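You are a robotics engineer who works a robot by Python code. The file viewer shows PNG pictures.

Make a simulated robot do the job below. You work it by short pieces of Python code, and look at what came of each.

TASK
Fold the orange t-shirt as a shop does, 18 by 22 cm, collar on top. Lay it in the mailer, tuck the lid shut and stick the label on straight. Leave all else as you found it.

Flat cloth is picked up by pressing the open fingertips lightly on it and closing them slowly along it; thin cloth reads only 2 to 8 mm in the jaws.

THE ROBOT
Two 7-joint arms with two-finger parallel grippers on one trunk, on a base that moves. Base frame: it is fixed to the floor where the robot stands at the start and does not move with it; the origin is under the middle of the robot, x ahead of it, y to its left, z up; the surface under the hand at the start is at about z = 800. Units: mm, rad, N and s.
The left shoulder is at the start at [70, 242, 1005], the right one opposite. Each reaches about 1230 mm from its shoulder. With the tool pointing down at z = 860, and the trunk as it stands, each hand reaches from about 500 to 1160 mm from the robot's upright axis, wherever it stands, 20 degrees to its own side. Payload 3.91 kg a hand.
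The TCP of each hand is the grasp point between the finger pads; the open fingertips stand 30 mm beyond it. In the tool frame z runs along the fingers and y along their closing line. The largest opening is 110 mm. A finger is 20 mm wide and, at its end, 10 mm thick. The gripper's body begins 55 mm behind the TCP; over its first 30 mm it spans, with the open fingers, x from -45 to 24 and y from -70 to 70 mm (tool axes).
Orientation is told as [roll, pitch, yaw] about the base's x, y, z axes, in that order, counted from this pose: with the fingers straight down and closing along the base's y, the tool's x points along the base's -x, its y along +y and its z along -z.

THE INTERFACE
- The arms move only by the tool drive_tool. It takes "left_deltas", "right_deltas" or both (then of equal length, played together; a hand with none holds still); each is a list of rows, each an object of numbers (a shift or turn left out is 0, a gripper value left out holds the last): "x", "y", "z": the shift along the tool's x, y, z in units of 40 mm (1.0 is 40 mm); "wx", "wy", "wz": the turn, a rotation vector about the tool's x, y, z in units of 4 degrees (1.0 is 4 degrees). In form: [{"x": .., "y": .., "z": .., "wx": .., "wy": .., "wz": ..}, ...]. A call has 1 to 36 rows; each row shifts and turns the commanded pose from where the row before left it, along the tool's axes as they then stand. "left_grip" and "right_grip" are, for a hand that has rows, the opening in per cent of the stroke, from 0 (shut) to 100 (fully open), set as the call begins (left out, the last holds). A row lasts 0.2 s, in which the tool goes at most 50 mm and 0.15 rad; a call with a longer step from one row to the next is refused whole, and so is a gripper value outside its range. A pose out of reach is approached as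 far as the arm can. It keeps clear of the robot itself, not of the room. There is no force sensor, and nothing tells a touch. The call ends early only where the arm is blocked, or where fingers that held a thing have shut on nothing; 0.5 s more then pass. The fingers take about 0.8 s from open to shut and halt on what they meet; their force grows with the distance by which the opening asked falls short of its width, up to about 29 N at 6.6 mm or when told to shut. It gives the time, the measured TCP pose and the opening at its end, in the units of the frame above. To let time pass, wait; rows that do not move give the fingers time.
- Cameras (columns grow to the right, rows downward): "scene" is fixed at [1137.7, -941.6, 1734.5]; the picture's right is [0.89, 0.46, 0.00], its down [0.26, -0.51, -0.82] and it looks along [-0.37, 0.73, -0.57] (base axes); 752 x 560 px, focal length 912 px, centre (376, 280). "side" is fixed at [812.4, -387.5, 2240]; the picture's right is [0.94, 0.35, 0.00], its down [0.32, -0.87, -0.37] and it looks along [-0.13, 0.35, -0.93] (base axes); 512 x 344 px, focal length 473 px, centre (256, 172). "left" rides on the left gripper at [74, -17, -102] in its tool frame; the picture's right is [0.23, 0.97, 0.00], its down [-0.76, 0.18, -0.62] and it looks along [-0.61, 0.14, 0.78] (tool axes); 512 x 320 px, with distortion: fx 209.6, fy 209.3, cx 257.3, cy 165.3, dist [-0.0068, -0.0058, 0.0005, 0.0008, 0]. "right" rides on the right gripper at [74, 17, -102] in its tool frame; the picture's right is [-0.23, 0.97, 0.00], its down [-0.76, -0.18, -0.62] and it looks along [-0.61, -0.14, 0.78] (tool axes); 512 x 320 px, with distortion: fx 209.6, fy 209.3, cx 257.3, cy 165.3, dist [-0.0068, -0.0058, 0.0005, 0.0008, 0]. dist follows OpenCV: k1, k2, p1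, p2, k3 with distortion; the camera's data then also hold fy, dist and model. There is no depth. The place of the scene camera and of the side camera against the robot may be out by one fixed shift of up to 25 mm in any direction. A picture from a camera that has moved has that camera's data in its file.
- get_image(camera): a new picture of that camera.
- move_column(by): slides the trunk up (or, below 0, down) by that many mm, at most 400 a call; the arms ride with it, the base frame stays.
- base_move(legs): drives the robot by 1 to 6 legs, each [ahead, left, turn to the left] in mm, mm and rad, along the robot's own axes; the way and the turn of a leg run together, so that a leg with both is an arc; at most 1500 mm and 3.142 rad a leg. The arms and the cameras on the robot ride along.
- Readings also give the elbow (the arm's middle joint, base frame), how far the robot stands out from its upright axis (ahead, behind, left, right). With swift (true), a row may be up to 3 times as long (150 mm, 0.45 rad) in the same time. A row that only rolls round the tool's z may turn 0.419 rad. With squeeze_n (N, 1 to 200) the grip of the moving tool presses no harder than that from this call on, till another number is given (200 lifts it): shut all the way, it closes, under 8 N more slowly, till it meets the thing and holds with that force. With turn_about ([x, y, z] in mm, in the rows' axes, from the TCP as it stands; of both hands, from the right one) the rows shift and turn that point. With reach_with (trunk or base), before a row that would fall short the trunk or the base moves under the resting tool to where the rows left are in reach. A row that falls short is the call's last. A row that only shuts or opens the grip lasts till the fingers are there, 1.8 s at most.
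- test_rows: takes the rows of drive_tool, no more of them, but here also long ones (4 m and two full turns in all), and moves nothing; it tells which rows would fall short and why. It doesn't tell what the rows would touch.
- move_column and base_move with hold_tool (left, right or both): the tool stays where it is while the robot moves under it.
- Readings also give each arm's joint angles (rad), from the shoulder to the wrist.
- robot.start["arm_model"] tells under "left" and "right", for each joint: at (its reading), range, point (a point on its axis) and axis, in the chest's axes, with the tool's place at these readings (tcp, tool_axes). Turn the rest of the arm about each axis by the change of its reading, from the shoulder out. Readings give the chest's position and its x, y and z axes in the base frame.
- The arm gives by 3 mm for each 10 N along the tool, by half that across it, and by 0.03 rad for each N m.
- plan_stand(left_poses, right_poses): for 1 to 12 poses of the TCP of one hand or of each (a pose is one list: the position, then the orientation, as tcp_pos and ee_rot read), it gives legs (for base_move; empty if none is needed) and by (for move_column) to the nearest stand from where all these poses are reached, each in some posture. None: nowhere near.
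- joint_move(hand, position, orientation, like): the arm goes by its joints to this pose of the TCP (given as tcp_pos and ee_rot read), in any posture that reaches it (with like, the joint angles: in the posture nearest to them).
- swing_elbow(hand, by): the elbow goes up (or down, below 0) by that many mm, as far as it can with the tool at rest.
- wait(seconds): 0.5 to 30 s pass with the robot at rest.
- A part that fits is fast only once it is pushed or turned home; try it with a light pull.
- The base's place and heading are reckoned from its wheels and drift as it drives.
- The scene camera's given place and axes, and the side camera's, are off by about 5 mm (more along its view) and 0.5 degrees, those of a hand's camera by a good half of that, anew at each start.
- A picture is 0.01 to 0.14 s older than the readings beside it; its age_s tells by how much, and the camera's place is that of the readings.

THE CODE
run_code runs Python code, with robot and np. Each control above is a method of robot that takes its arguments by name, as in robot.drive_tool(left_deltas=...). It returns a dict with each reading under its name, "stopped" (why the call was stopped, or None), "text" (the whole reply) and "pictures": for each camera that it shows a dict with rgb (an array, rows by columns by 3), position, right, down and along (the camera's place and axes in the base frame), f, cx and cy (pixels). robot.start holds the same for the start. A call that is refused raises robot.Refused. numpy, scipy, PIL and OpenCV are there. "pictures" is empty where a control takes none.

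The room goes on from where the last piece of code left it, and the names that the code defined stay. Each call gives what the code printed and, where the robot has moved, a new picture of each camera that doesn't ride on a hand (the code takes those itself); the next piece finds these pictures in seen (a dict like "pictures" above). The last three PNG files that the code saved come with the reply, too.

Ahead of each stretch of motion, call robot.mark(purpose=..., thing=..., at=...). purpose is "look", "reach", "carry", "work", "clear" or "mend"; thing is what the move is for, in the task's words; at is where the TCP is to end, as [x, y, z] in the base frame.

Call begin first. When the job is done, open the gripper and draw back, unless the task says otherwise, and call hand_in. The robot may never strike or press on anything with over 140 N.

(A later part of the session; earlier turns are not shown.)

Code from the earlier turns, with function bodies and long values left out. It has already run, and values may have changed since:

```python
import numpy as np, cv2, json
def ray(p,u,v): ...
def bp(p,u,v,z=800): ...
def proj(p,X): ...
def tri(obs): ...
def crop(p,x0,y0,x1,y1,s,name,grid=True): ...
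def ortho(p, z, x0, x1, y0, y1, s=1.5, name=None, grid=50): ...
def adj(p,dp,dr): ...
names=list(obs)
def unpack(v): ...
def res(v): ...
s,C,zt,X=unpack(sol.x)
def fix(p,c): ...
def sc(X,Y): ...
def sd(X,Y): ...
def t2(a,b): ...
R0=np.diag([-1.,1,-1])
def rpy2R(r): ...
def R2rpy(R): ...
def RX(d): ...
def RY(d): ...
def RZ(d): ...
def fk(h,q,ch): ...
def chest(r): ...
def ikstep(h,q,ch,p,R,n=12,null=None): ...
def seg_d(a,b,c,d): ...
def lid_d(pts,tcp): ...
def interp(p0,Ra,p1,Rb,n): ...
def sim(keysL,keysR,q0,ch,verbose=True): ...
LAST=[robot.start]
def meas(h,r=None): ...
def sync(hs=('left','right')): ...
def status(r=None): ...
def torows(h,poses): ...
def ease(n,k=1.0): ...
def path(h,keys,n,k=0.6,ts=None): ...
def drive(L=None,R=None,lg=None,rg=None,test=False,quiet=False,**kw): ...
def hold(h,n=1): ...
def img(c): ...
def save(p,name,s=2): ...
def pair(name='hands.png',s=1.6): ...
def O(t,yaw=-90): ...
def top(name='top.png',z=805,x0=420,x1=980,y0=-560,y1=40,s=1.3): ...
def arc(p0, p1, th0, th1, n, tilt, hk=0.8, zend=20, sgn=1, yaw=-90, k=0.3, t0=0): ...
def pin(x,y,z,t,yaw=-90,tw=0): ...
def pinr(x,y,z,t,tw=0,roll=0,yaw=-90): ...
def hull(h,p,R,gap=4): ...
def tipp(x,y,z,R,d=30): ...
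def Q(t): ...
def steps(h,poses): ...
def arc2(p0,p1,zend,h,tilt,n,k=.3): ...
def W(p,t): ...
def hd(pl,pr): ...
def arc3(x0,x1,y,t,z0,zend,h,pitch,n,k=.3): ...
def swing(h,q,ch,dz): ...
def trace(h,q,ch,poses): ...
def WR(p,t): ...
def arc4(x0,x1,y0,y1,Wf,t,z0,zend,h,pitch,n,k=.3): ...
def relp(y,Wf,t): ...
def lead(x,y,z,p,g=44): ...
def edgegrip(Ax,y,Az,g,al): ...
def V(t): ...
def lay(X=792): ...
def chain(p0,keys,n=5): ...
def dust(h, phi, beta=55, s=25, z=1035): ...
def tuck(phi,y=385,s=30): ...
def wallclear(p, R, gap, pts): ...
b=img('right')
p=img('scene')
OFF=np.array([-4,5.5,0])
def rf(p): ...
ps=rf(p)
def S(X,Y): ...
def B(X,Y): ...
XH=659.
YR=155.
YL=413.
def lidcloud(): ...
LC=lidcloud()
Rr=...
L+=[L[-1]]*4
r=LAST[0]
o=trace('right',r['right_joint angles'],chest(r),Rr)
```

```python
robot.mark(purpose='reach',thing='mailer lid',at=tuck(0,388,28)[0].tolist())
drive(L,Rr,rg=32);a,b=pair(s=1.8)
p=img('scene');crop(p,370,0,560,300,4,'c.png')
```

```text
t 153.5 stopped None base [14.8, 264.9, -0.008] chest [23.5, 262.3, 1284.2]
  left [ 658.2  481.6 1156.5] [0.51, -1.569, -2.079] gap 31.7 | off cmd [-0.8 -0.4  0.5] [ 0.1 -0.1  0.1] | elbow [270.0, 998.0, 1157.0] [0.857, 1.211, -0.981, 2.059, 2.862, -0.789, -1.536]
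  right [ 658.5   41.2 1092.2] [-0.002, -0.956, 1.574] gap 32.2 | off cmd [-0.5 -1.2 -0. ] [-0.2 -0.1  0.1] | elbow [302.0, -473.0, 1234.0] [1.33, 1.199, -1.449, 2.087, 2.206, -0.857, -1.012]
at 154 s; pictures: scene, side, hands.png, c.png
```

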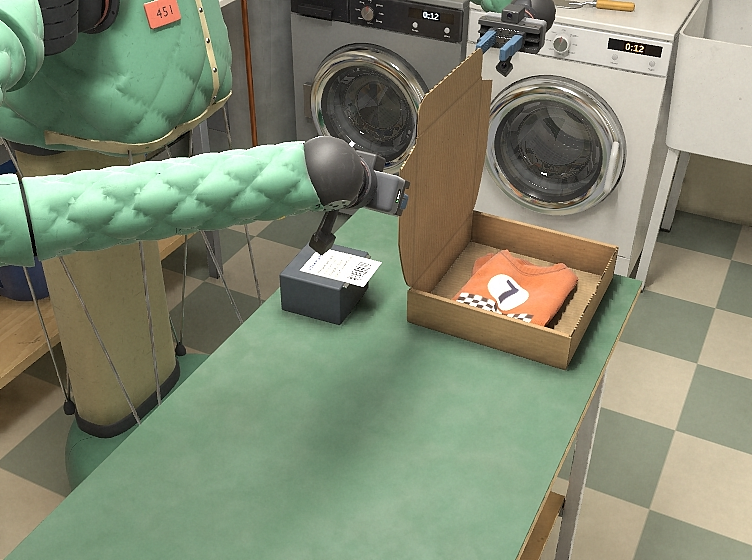

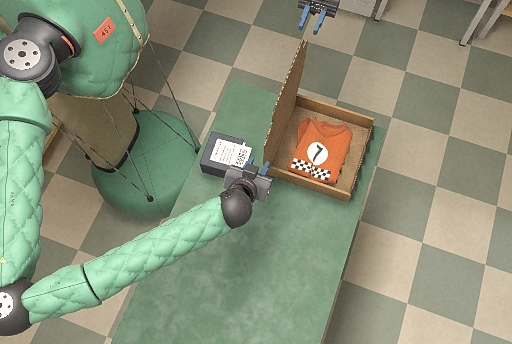

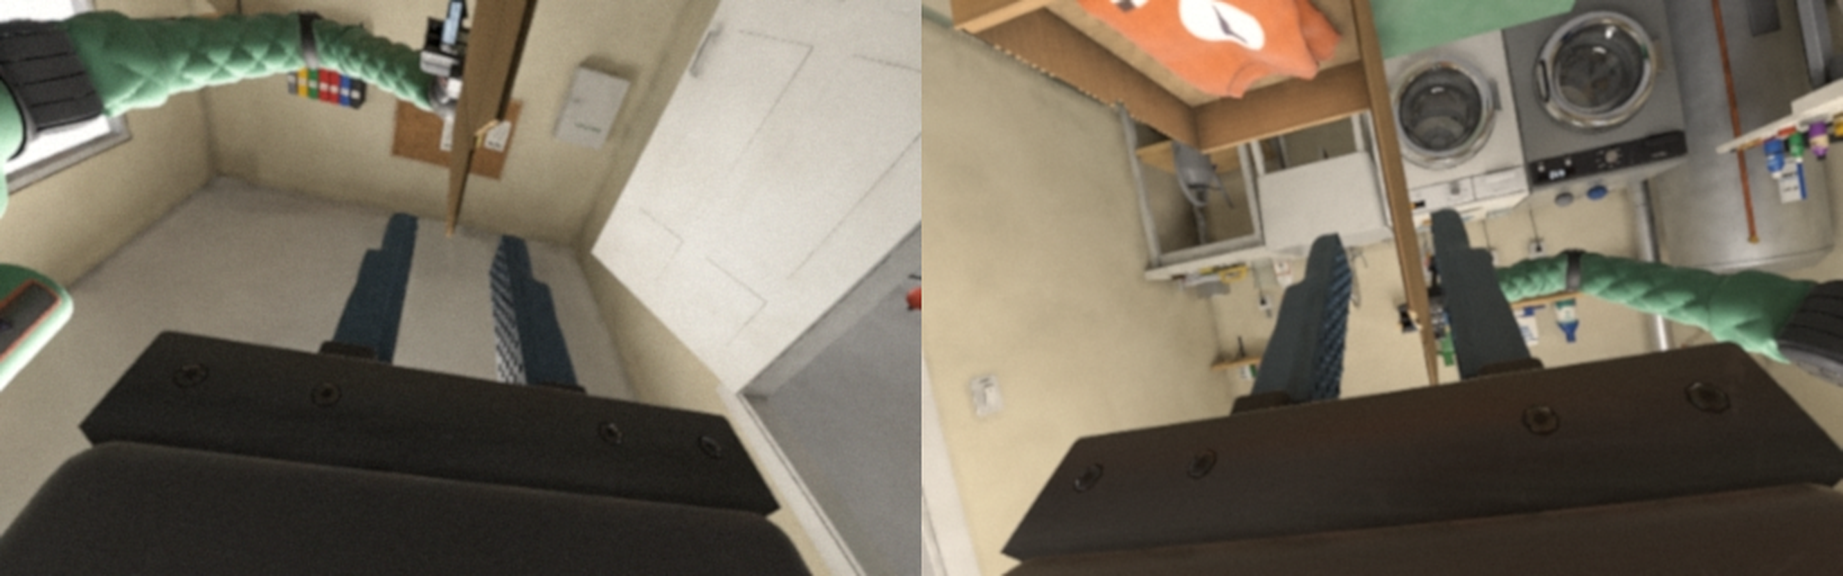

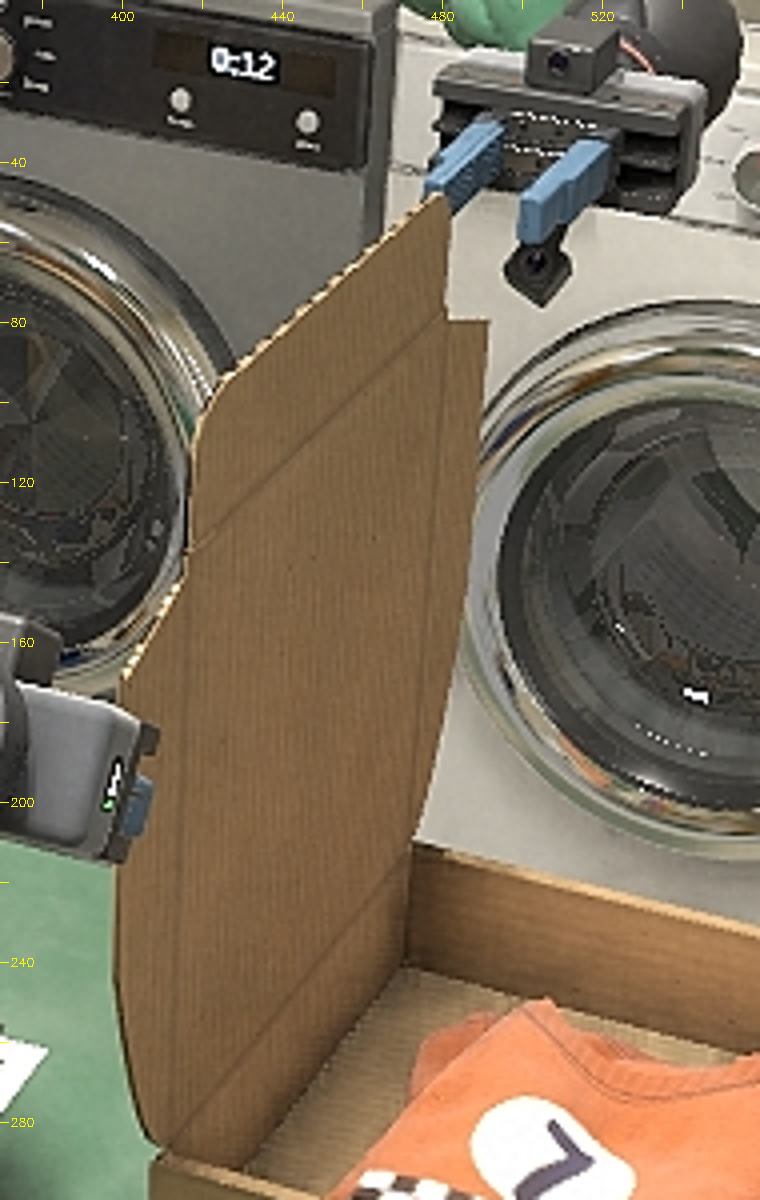

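```python
def hit(p,u,v,ax,val):
    o,d=ray(p,u,v);return (o+d*(val-o[ax])/d[ax]).round(1)
crop(a,230,0,310,150,7,'a.png');crop(b,230,0,310,230,5,'b.png')
for du,dv in((0,0),(5.3,-3)):
    print('L dust corner',hit(a,265.5+du,75+dv,1,470),'tuck top',hit(a,250.6+du,131+dv,1,400))
for du,dv in((0,0),(-1.5,-2)):
    print('R dust corner',hit(b,272+du,175.5+dv,1,98))
ps=rf(img('scene'))
print(tri([(ps,491.3,79.8),(a,265.5+4,75-2)]),tri([(ps,399.8,169.5),(b,272-1,175.5-1)]))
ortho2=None
# outline of the lid from the scene camera on the plane x=XH
for nm,q in dict(topcreaseR=(187,552),topcreaseL=(447,312),dustRo=(121,680),dustRi=(184,582),dustLo=(488,321),dustLi=(448,320),hingeR=(168,1150),hingeL=(412,858),tuckRtop=(222,380),tuckLtop=(440,194)).items():
    print(nm,hit(ps,370+q[0]/4-.5,q[1]/4-.5,0,660))
pl,Rl_=meas('left');print(proj(ps,pl+Rl_@np.array([0,20.8,30])),'seen',(370+528/4-.5,220/4-.5))
```

```text
L dust corner [ 652.6  470.  1112.5] tuck top [ 658.3  400.  1184.9]
L dust corner [ 654.9  470.  1110.4] tuck top [ 662.6  400.  1180.5]
R dust corner [ 655.5   98.  1110.7]
R dust corner [ 656.5   98.  1108.7]
(array([ 658.3,  460.6, 1109.9]), [4.5, 4.5]) (array([ 658.2,   97.7, 1108.1]), [2.6, 2.6])
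topcreaseR [ 660.   152.4 1132.5]
topcreaseL [ 660.   411.7 1128.4]
dustRo [ 660.    98.  1106.3]
dustRi [ 660.   150.6 1121.3]
dustLo [ 660.   464.6 1104.7]
dustLi [ 660.   413.6 1124.1]
hingeR [660.  153.4 865.8]
hingeL [660.  420.1 860.5]
tuckRtop [ 660.   178.4 1189. ]
tuckLtop [ 660.   392.7 1185.5]
[[501.89047525  55.23688862]] seen (501.5, 54.5)
at 154 s; pictures: a.png, b.png
```

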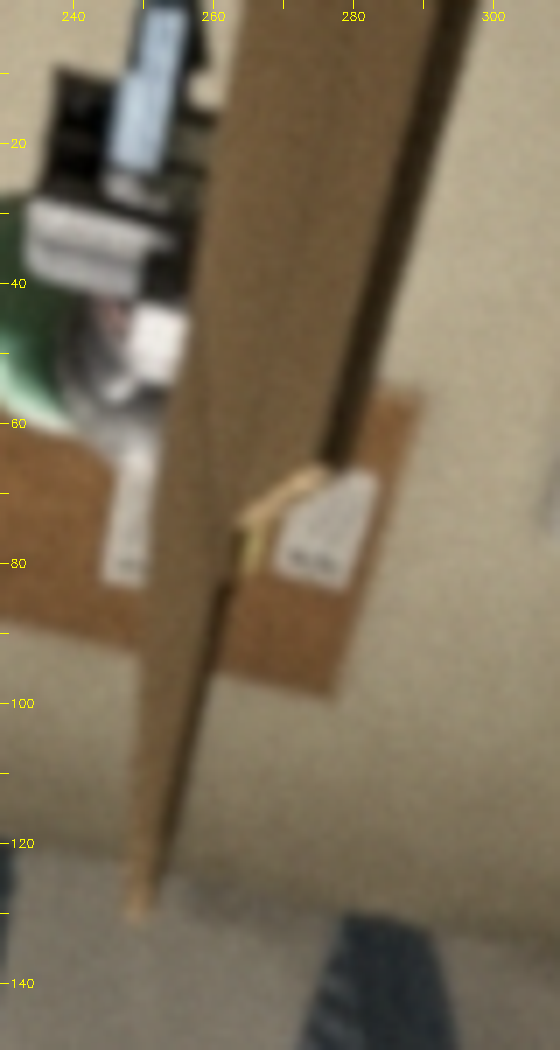

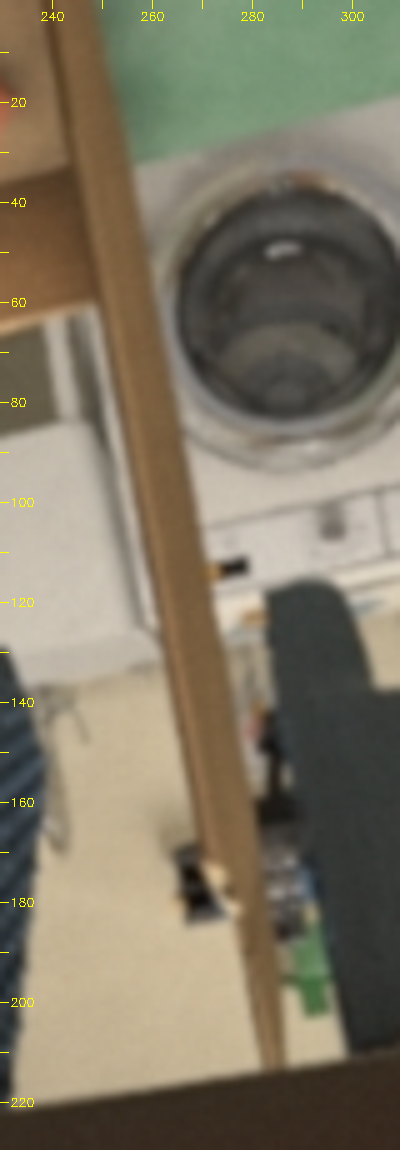

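```python
XH=660.5;ZT=1130.;YR=155.;YL=411.
drive(path('left',[tuck(0,389,28)],5,k=.8),None,quiet=True)
drive(hold('left',1),None,lg=5,squeeze_n=200)
robot.mark(purpose='work',thing='mailer lid',at=tuck(105,389,28)[0].tolist())
L=[tuck(105*f,389,28) for f in ease(16,.35)];print(steps('left',L))
drive(L,None);a=img('left');save(a,'a.png',2)
p=img('scene');crop(p,370,0,640,380,3,'c.png')
```

```text
t 156.1 stopped None base [14.8, 264.9, -0.008] chest [23.8, 261.8, 1284.3]
  left [ 659.9  418.4 1157.5] [-0.374, -1.569, -1.197] gap 5.5 | off cmd [-0.6 -0.6 -0.5] [ 0.1  0.  -0. ] | elbow [302.0, 959.0, 1085.0] [0.726, 1.054, -0.799, 2.089, 2.599, -0.731, -1.302]
  right [ 658.7   40.8 1092. ] [0.0, -0.957, 1.574] gap 32.2 | off cmd [-0.3 -1.6 -0.2] [-0.2 -0.   0.2] | elbow [303.0, -474.0, 1238.0] [1.349, 1.201, -1.47, 2.087, 2.213, -0.85, -1.018]
0.9
t 159.8 stopped None base [14.8, 264.9, -0.008] chest [24.0, 261.7, 1283.0]
  left [ 687.4  418.7 1122.7] [-1.567, 0.257, -0.002] gap 8.0 | off cmd [-0.1 -0.3 -0.1] [ 0.2 -0.3 -0.2] | elbow [310.0, 937.0, 1046.0] [0.661, 0.977, -0.742, 2.009, 2.527, -0.799, 0.529]
  right [ 658.9   40.8 1091.6] [-0.002, -0.957, 1.574] gap 32.2 | off cmd [-0.1 -1.6 -0.6] [-0.2 -0.1  0.1] | elbow [303.0, -474.0, 1237.0] [1.349, 1.201, -1.47, 2.087, 2.213, -0.852, -1.018]
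at 160 s; pictures: scene, side, a.png, c.png
```

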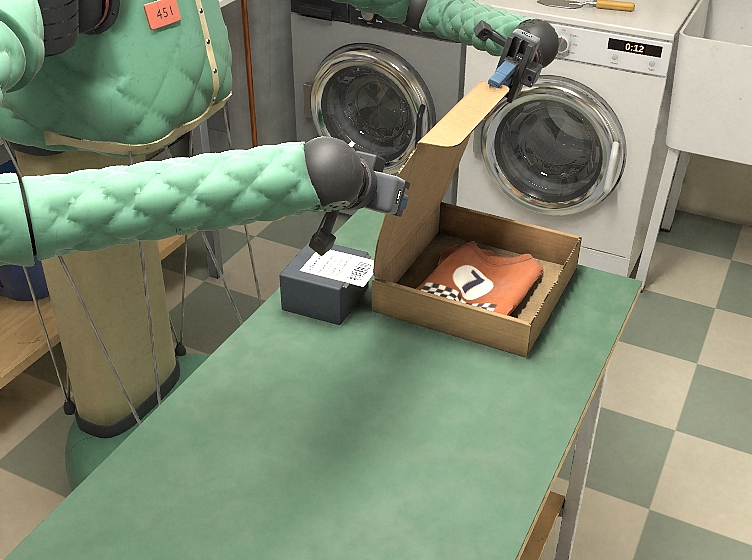

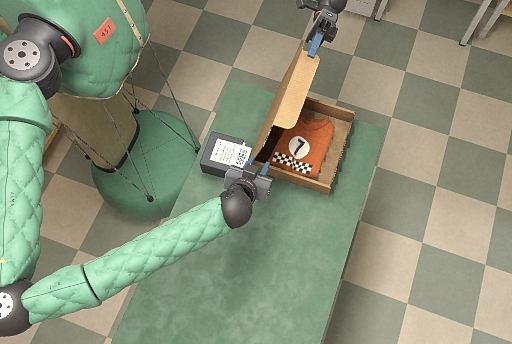

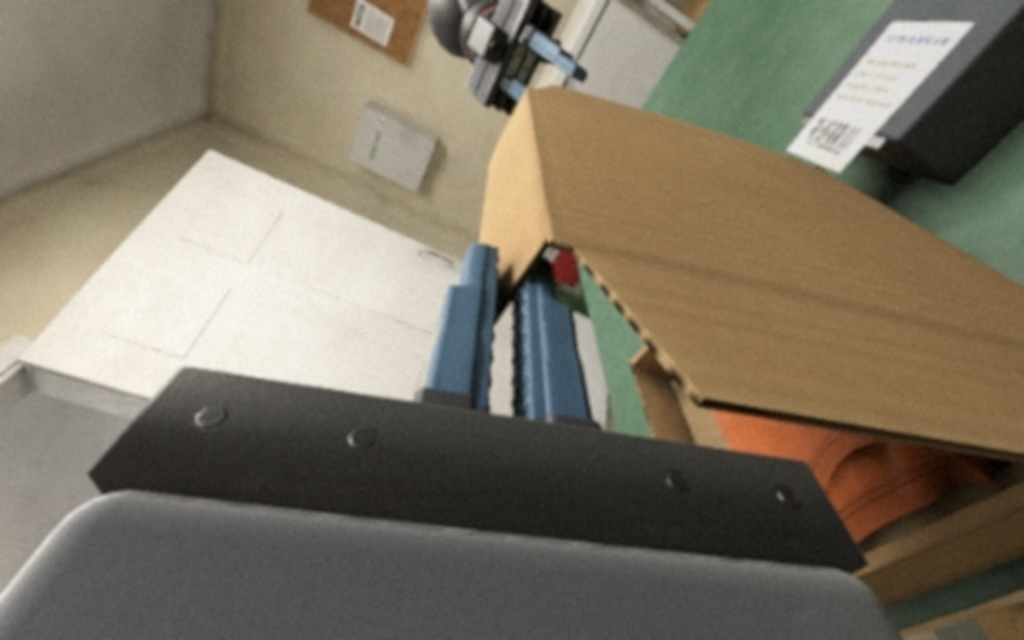

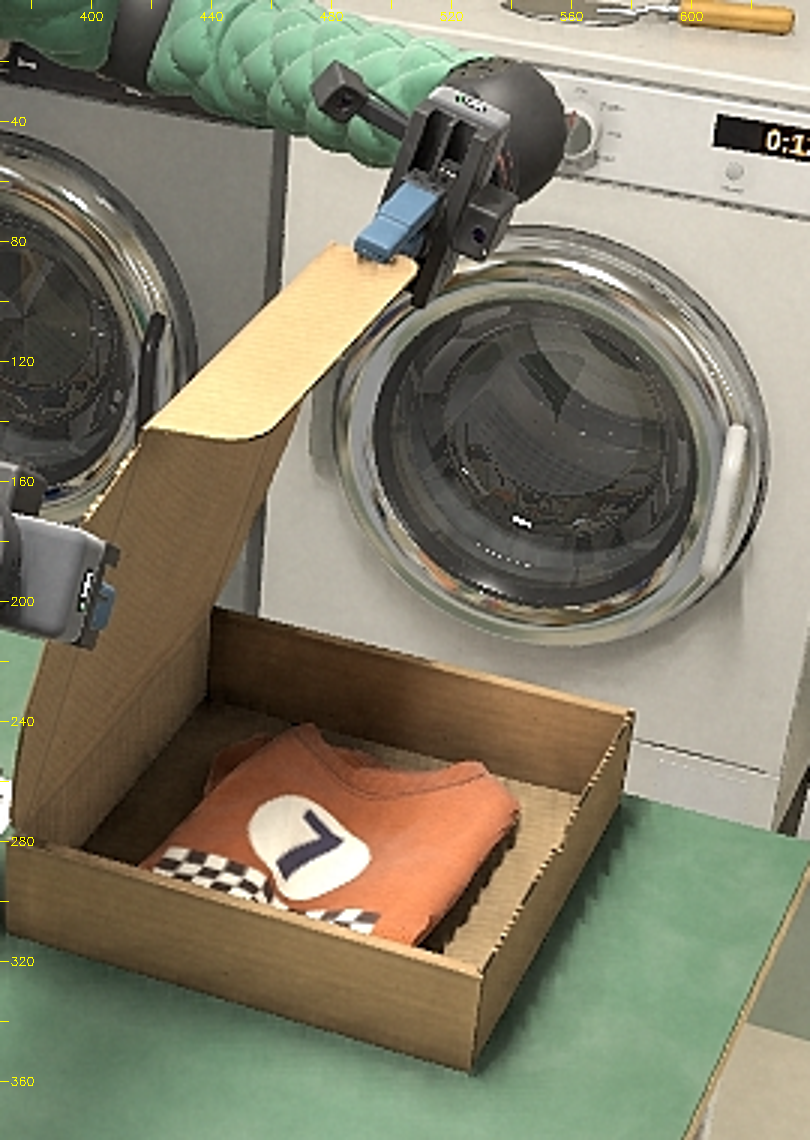

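```python
ps=rf(img('scene'));pd=rf(img('side'))
crop(ps,270,70,600,370,4,'a.png');crop(pd,190,25,370,205,7,'b.png')
b=img('right');save(b,'c.png',2)
```

```text
at 160 s; pictures: a.png, b.png, c.png
```

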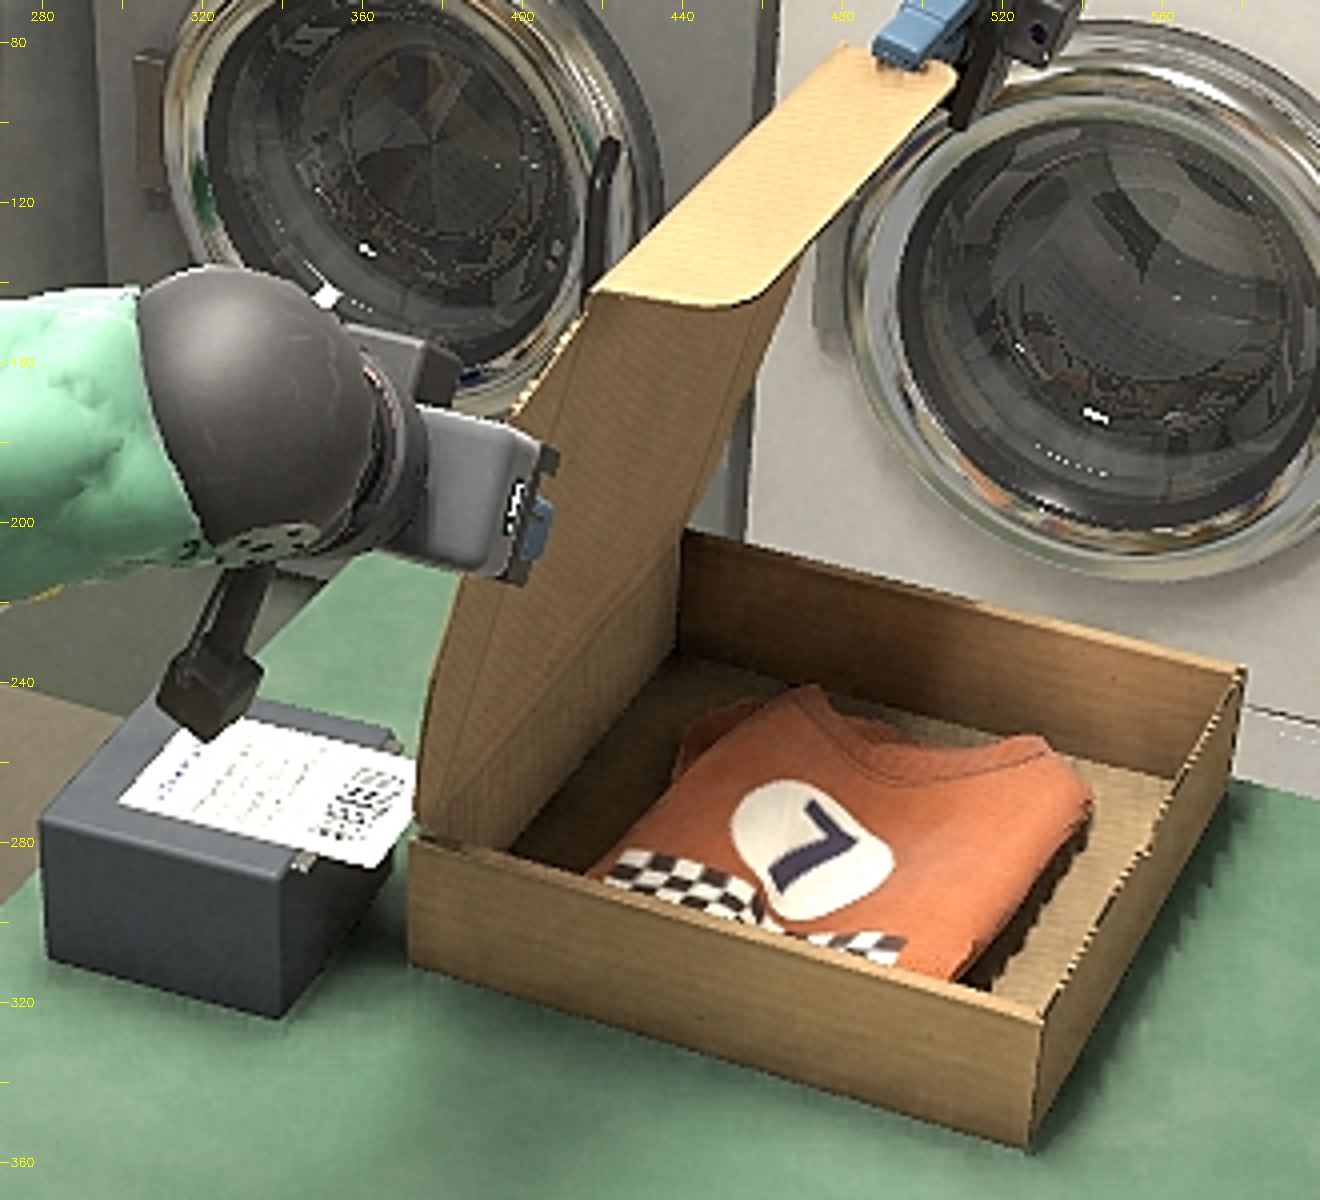

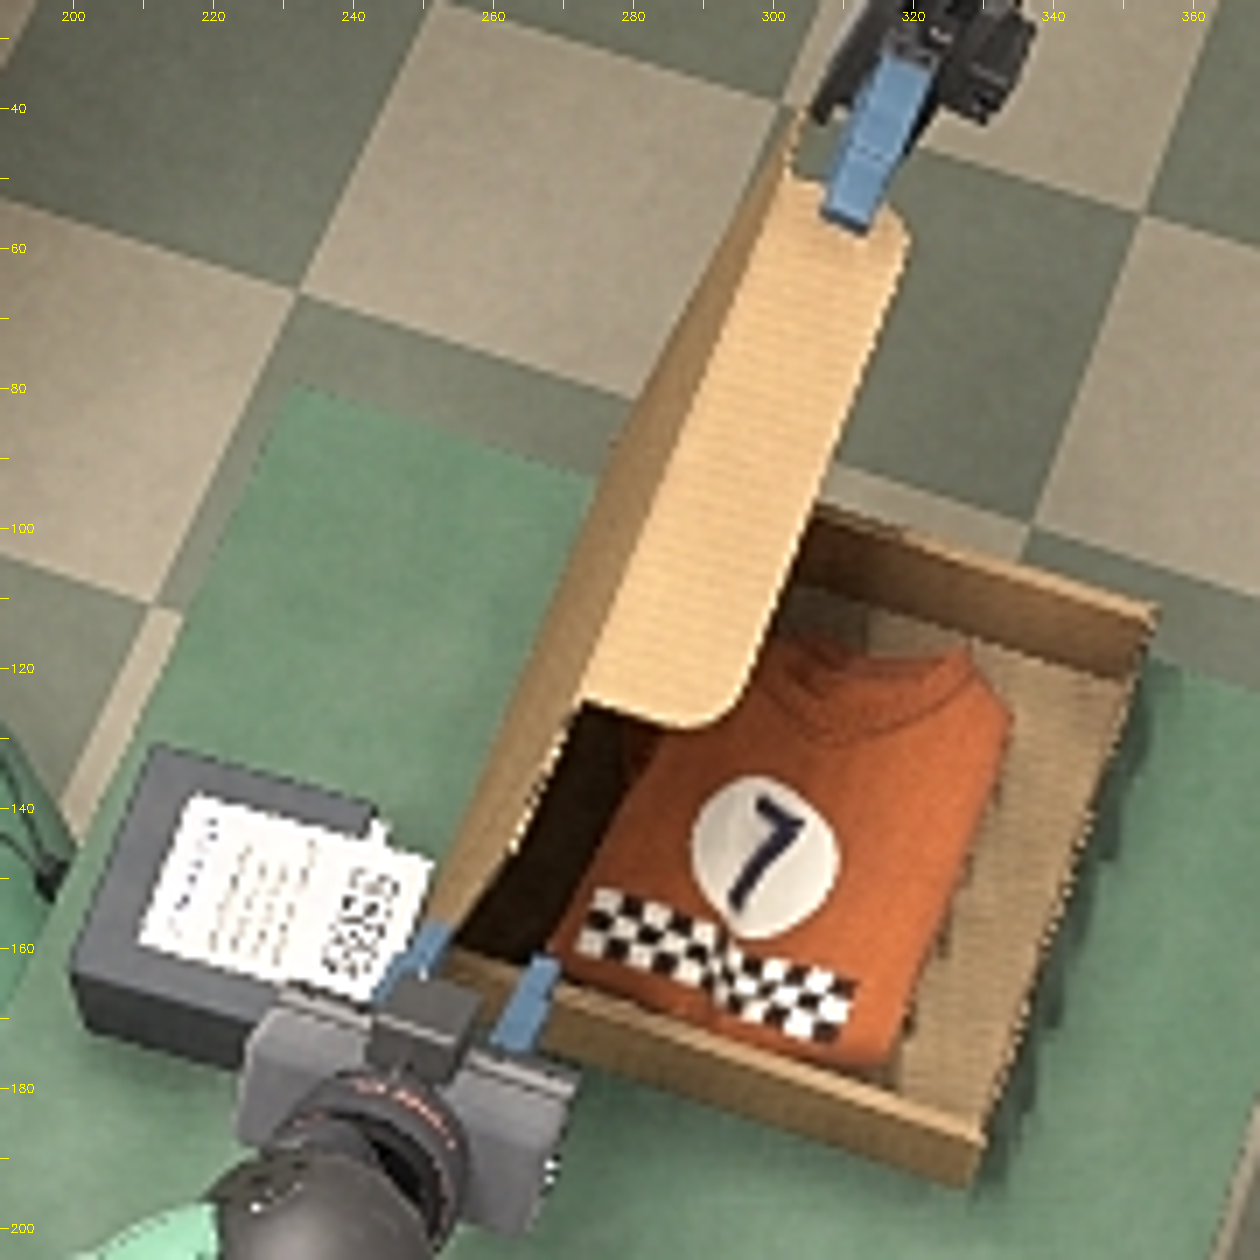

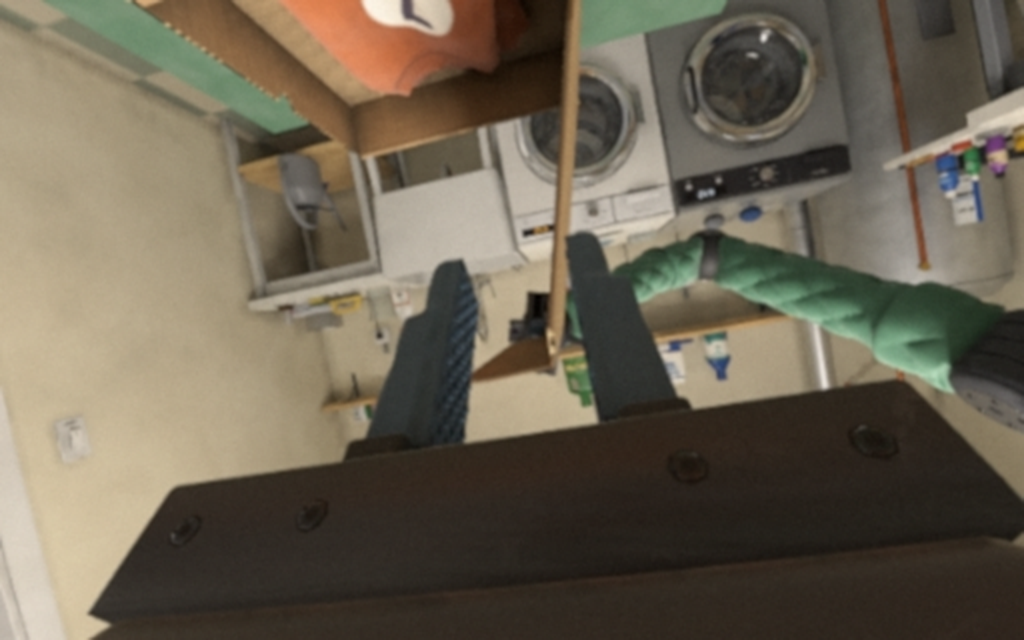

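```python
def S(X,Y): return (270+X/4-.5,70+Y/4-.5)
def D(X,Y): return (190+X/7-.5,25+Y/7-.5)
for nm,s_,d_ in (('front right top',(1043,1022),(987,1140)),('front left top',(1247,668),(1159,607)),('top crease R',(589,293),(584,702)),('top crease L',(846,44),(785,172)),('tuck tip R',(762,292),(742,690)),('tuck tip L',(955,85),(909,245))):
    print(nm,tri([(ps,*S(*s_)),(pd,*D(*d_))]))
print('back right bottom',bp(ps,*S(409,963),801).round(1),'front right bottom',bp(ps,*S(1029,1149),801).round(1),'back right top',bp(ps,*S(410,841),868).round(1))
print('label near corner',bp(ps,*S(377,868),876).round(1),'far',bp(pd,*D(433,861),876).round(1),'rear',bp(ps,*S(117,802),876).round(1),'| start',X[names.index('L1')]-OFF,X[names.index('L2')]-OFF)
```

```text
front right top (array([863. , 148. , 863.7]), [0.0, 0.0])
front left top (array([860.2, 430.2, 863.8]), [0.8, 0.8])
top crease R (array([ 660.1,  158.7, 1121.5]), [1.7, 1.7])
top crease L (array([ 657.7,  412.9, 1122. ]), [1.7, 1.7])
tuck tip R (array([ 715.6,  184.5, 1123. ]), [0.1, 0.1])
tuck tip L (array([ 713.3,  396.9, 1121.2]), [0.0, 0.0])
back right bottom [592.2 145.3 801. ] front right bottom [864.  147.7 801. ] back right top [595.3 139.8 868. ]
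label near corner [597.2 106.9 876. ] far [590.1 182.7 876. ] rear [481.   99.8 876. ] | start [596.58466931 106.45409806 875.61180814] [591.13733121 183.12126495 876.00961433]
at 160 s; pictures: none, as the robot has not moved
```

```python
robot.mark(purpose='mend',thing='mailer',at=tipp(860,325,842,WR(0,30))[0].tolist())
Rr=path('right',[tipp(760,50,1030,WR(0,48)),tipp(850,200,950,WR(0,34)),tipp(860,300,895,WR(0,30))],15,k=.5)
r=LAST[0];o=trace('right',r['right_joint angles'],chest(r),Rr+[tipp(860,325,842,WR(0,30))]);print([round(x[3]) for x in o],steps('right',Rr))
# present lid cloud (leaning 14 deg) and tuck flap
Ry=RY(14);LC2=(LC[LC[:,2]<1131]-[659,0,864])@Ry.T+[595,0,864];LC2=np.vstack([LC2,[[x,y,1122] for x in(675,695,716) for y in range(158,413,8)]])
print([round(wallclear(*q,32,LC2)) for q in Rr])
r=drive(None,Rr,test=True)
if 'every row' in r['text'] and min(wallclear(*q,32,LC2) for q in Rr)>15:
    drive(None,Rr);b=img('right');save(b,'a.png',2);ortho(b,864,760,930,200,450,3.5,'b.png',grid=10)
```

```text
[107, 116, 129, 142, 155, 160, 163, 170, 181, 167, 152, 139, 127, 117, 110, 94] 0.83
[34, 47, 68, 91, 110, 109, 108, 103, 91, 84, 90, 97, 100, 101, 101]
every row is in reach
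t 163.3 stopped None base [14.8, 264.9, -0.008] chest [26.5, 264.7, 1283.6]
  left [ 687.1  420.2 1122.6] [-1.569, 0.257, -0.002] gap 7.8 | off cmd [-0.4  1.2 -0.2] [ 0.1 -0.3 -0.1] | elbow [309.0, 937.0, 1047.0] [0.661, 0.981, -0.742, 2.016, 2.524, -0.794, 0.531]
  right [860.2 285.4 920.1] [0.002, -0.523, 1.571] gap 32.2 | off cmd [ 0.2  0.4 -0.9] [-0.   0.1  0.1] | elbow [567.0, -209.0, 1207.0] [1.424, 0.494, -1.716, 1.508, 1.778, -0.911, -0.688]
at 163 s; pictures: scene, side, a.png, b.png
```

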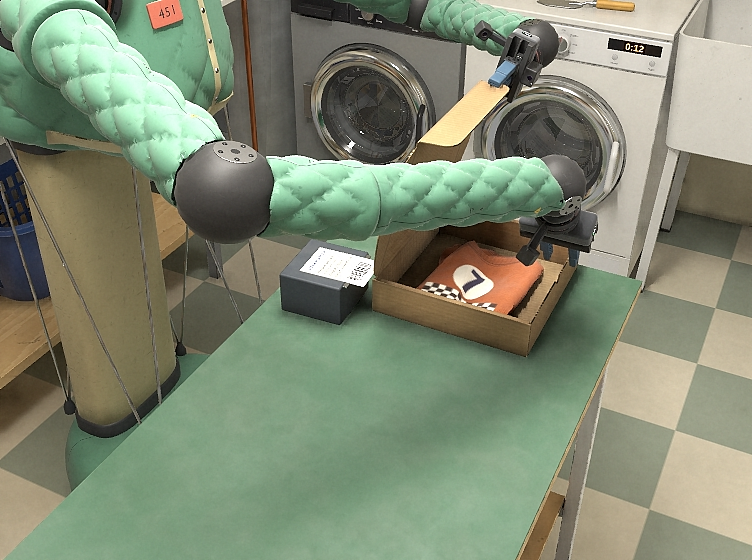

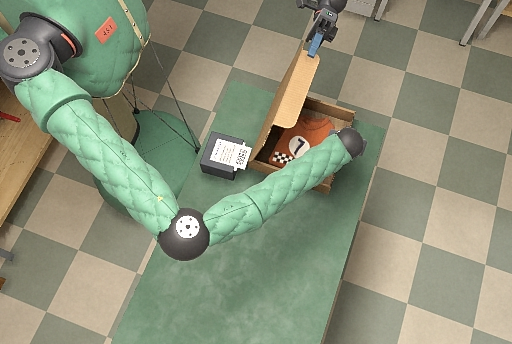

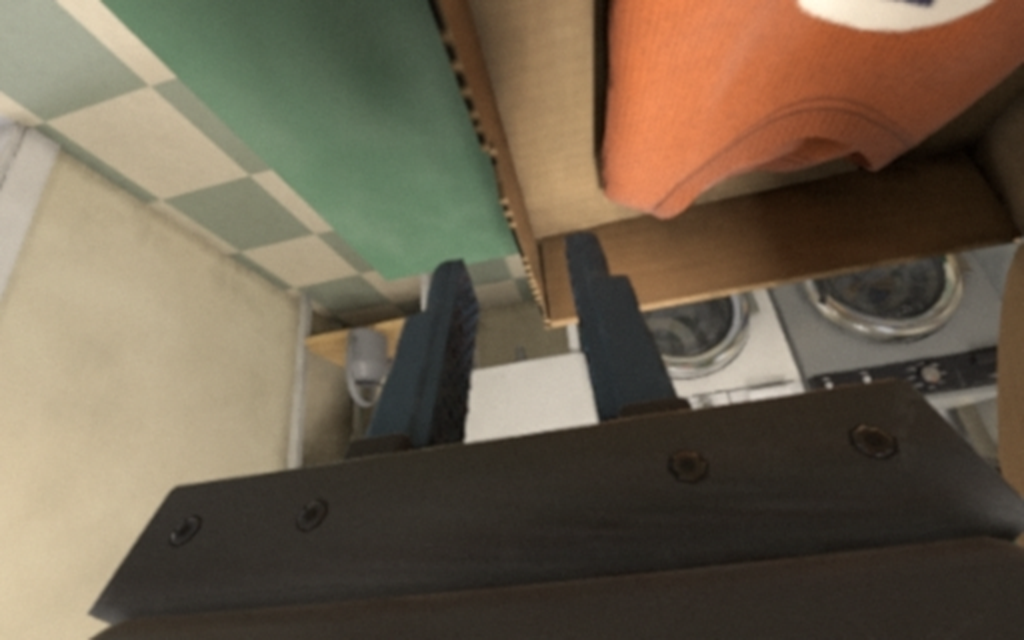

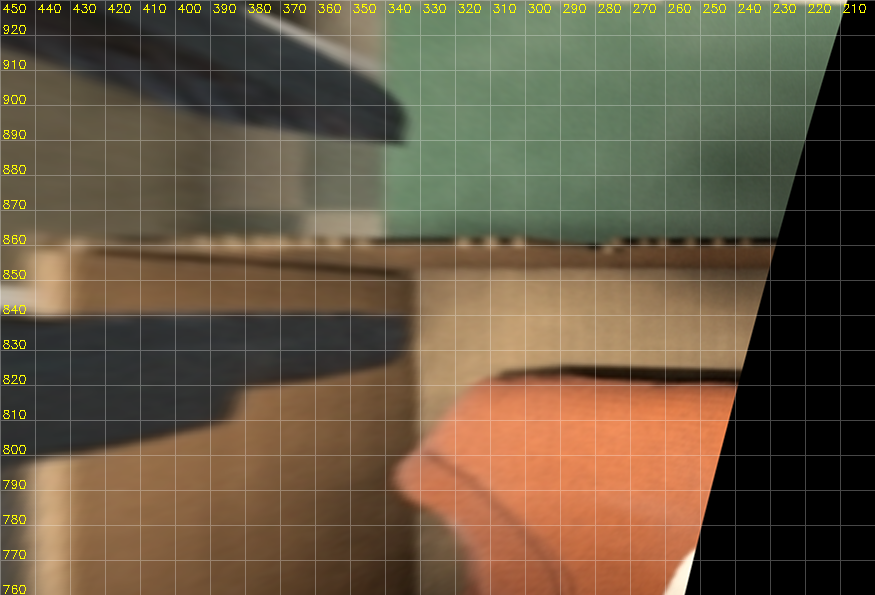

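```python
drive(None,path('right',[tipp(860.5,328,842,WR(0,30))],5,k=.8),quiet=True)
drive(None,hold('right',1),rg=0,squeeze_n=20)
def tuck2(phi,lead,y=389,s=28):
    return tipp(*(np.array([XH,y,ZT])+RY(phi)@np.array([0,0,s])),RY(phi+lead)@W(0,-90))
robot.mark(purpose='mend',thing='mailer',at=tipp(926.5,328,842,WR(0,30))[0].tolist())
Rr=path('right',[tipp(926.5,327,842,WR(0,30))],10,k=.7)
L=[tuck2(105+15*f,10*f) for f in ease(10,.7)]
r=drive(L,Rr,test=True)
if 'every row' in r['text']:
    drive(L,Rr);a=img('left');save(a,'a.png',2)
    p=img('scene');crop(p,370,0,640,380,3,'c.png')
```

```text
t 166.0 stopped None base [14.8, 264.9, -0.008] chest [26.4, 264.9, 1284.8]
  left [ 687.1  420.4 1122.6] [-1.569, 0.257, -0.002] gap 7.6 | off cmd [-0.4  1.4 -0.2] [ 0.1 -0.3 -0.1] | elbow [309.0, 937.0, 1048.0] [0.66, 0.981, -0.742, 2.014, 2.524, -0.794, 0.529]
  right [860.5 313.1 867.1] [0.002, -0.525, 1.571] gap 2.8 | off cmd [ 0.   0.1 -0.9] [0.1 0.1 0.1] | elbow [575.0, -179.0, 1178.0] [1.368, 0.433, -1.737, 1.442, 1.752, -0.862, -0.7]
every row is in reach
t 168.5 stopped None base [14.8, 264.9, -0.008] chest [26.9, 265.2, 1283.8]
  left [ 685.   419.5 1116.1] [-1.572, 0.695, -0.004] gap 6.4 | off cmd [0.3 0.5 0.1] [-0.1 -0.2 -0.2] | elbow [308.0, 941.0, 1053.0] [0.672, 0.993, -0.777, 2.018, 2.555, -0.778, 0.93]
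  right [926.3 312.6 867.2] [0.005, -0.527, 1.569] gap 2.8 | off cmd [-0.2  0.6 -0.8] [0.2 0.2 0. ] | elbow [587.0, -140.0, 1168.0] [1.353, 0.356, -1.688, 1.234, 1.836, -0.932, -0.852]
at 168 s; pictures: scene, side, a.png, c.png
```

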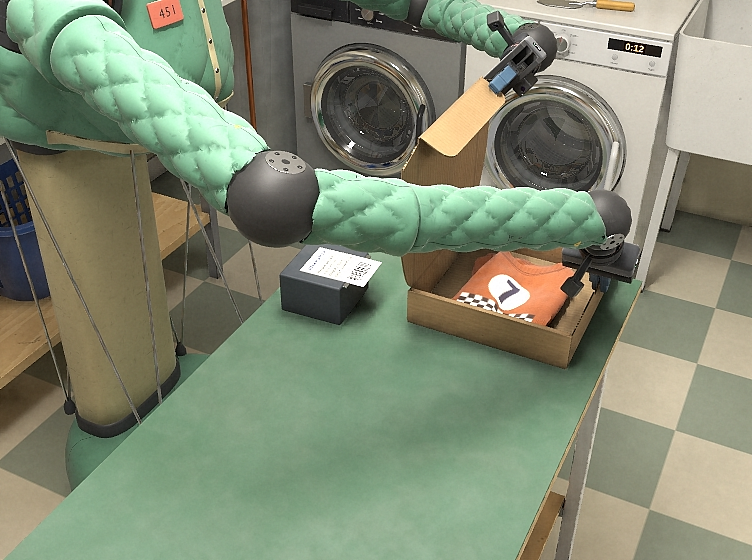

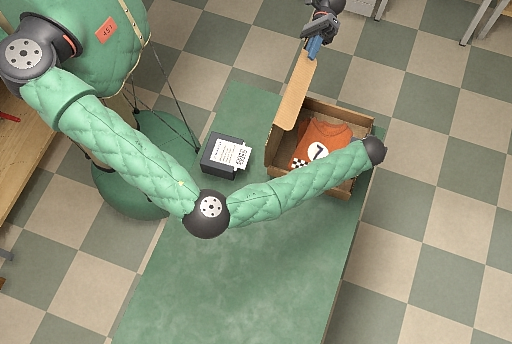

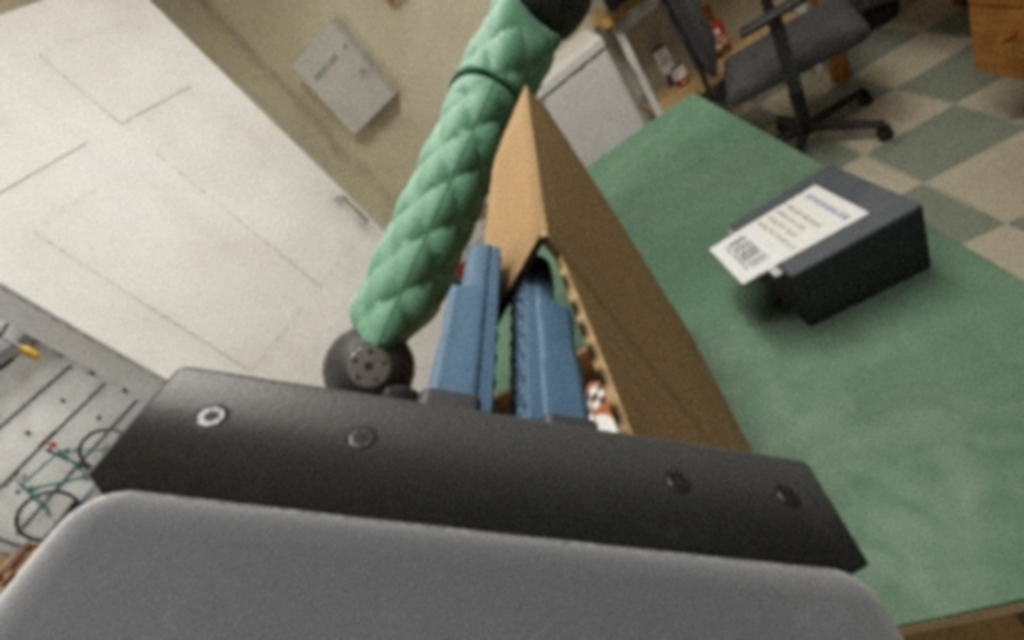

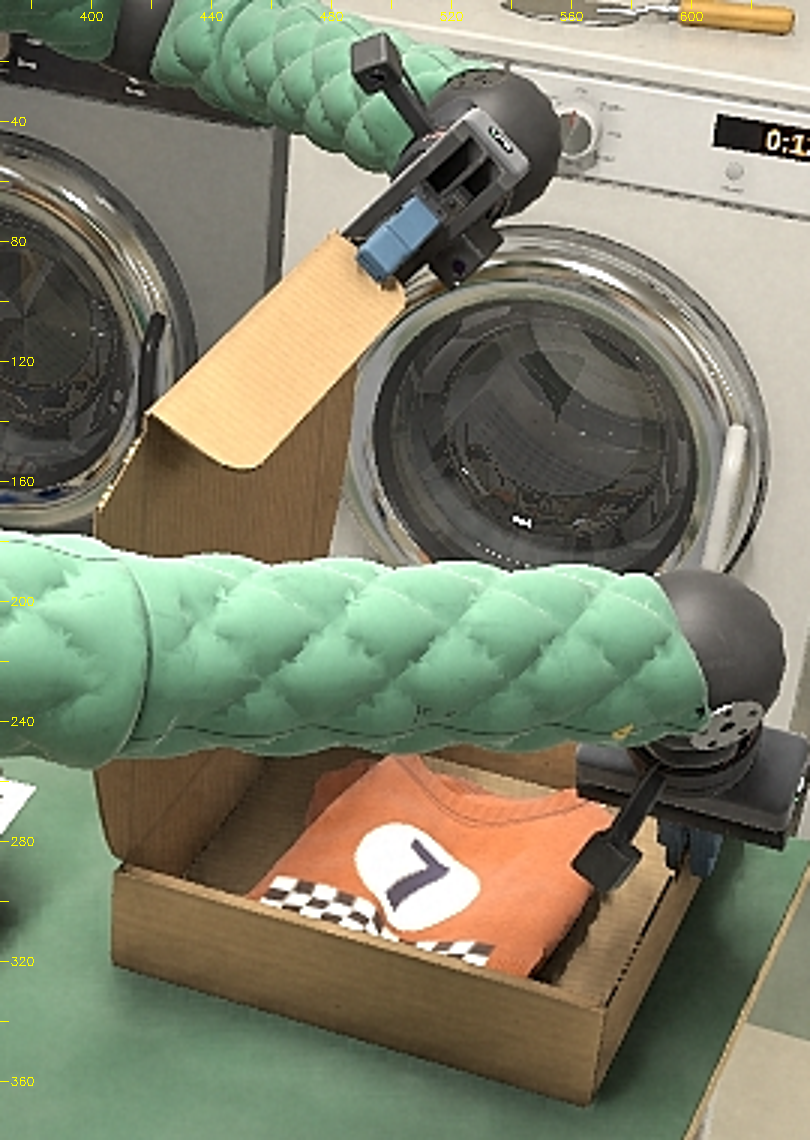

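```python
L=[tuck2(120-20*f,10*(1-f)) for f in ease(5,.5)]
drive(L,None,lg=30,squeeze_n=200);a=img('left');save(a,'a.png',2)
ps=rf(img('scene'));pd=rf(img('side'))
crop(ps,380,20,560,200,6,'b.png');crop(pd,250,20,350,150,8,'c.png')
```

```text
t 170.0 stopped None base [14.8, 264.9, -0.008] chest [26.7, 265.0, 1284.9]
  left [ 687.7  420.3 1125.2] [-1.573, 0.173, -0.002] gap 30.8 | off cmd [-0.4  1.3  0.1] [-0.1 -0.1 -0.1] | elbow [305.0, 925.0, 1024.0] [0.602, 0.939, -0.654, 2.016, 2.452, -0.827, 0.51]
  right [926.8 312.3 867.4] [0.005, -0.527, 1.569] gap 2.8 | off cmd [ 0.3  0.3 -0.6] [0.2 0.2 0. ] | elbow [587.0, -139.0, 1168.0] [1.351, 0.356, -1.686, 1.232, 1.836, -0.932, -0.855]
at 170 s; pictures: scene, side, a.png, b.png, c.png
```

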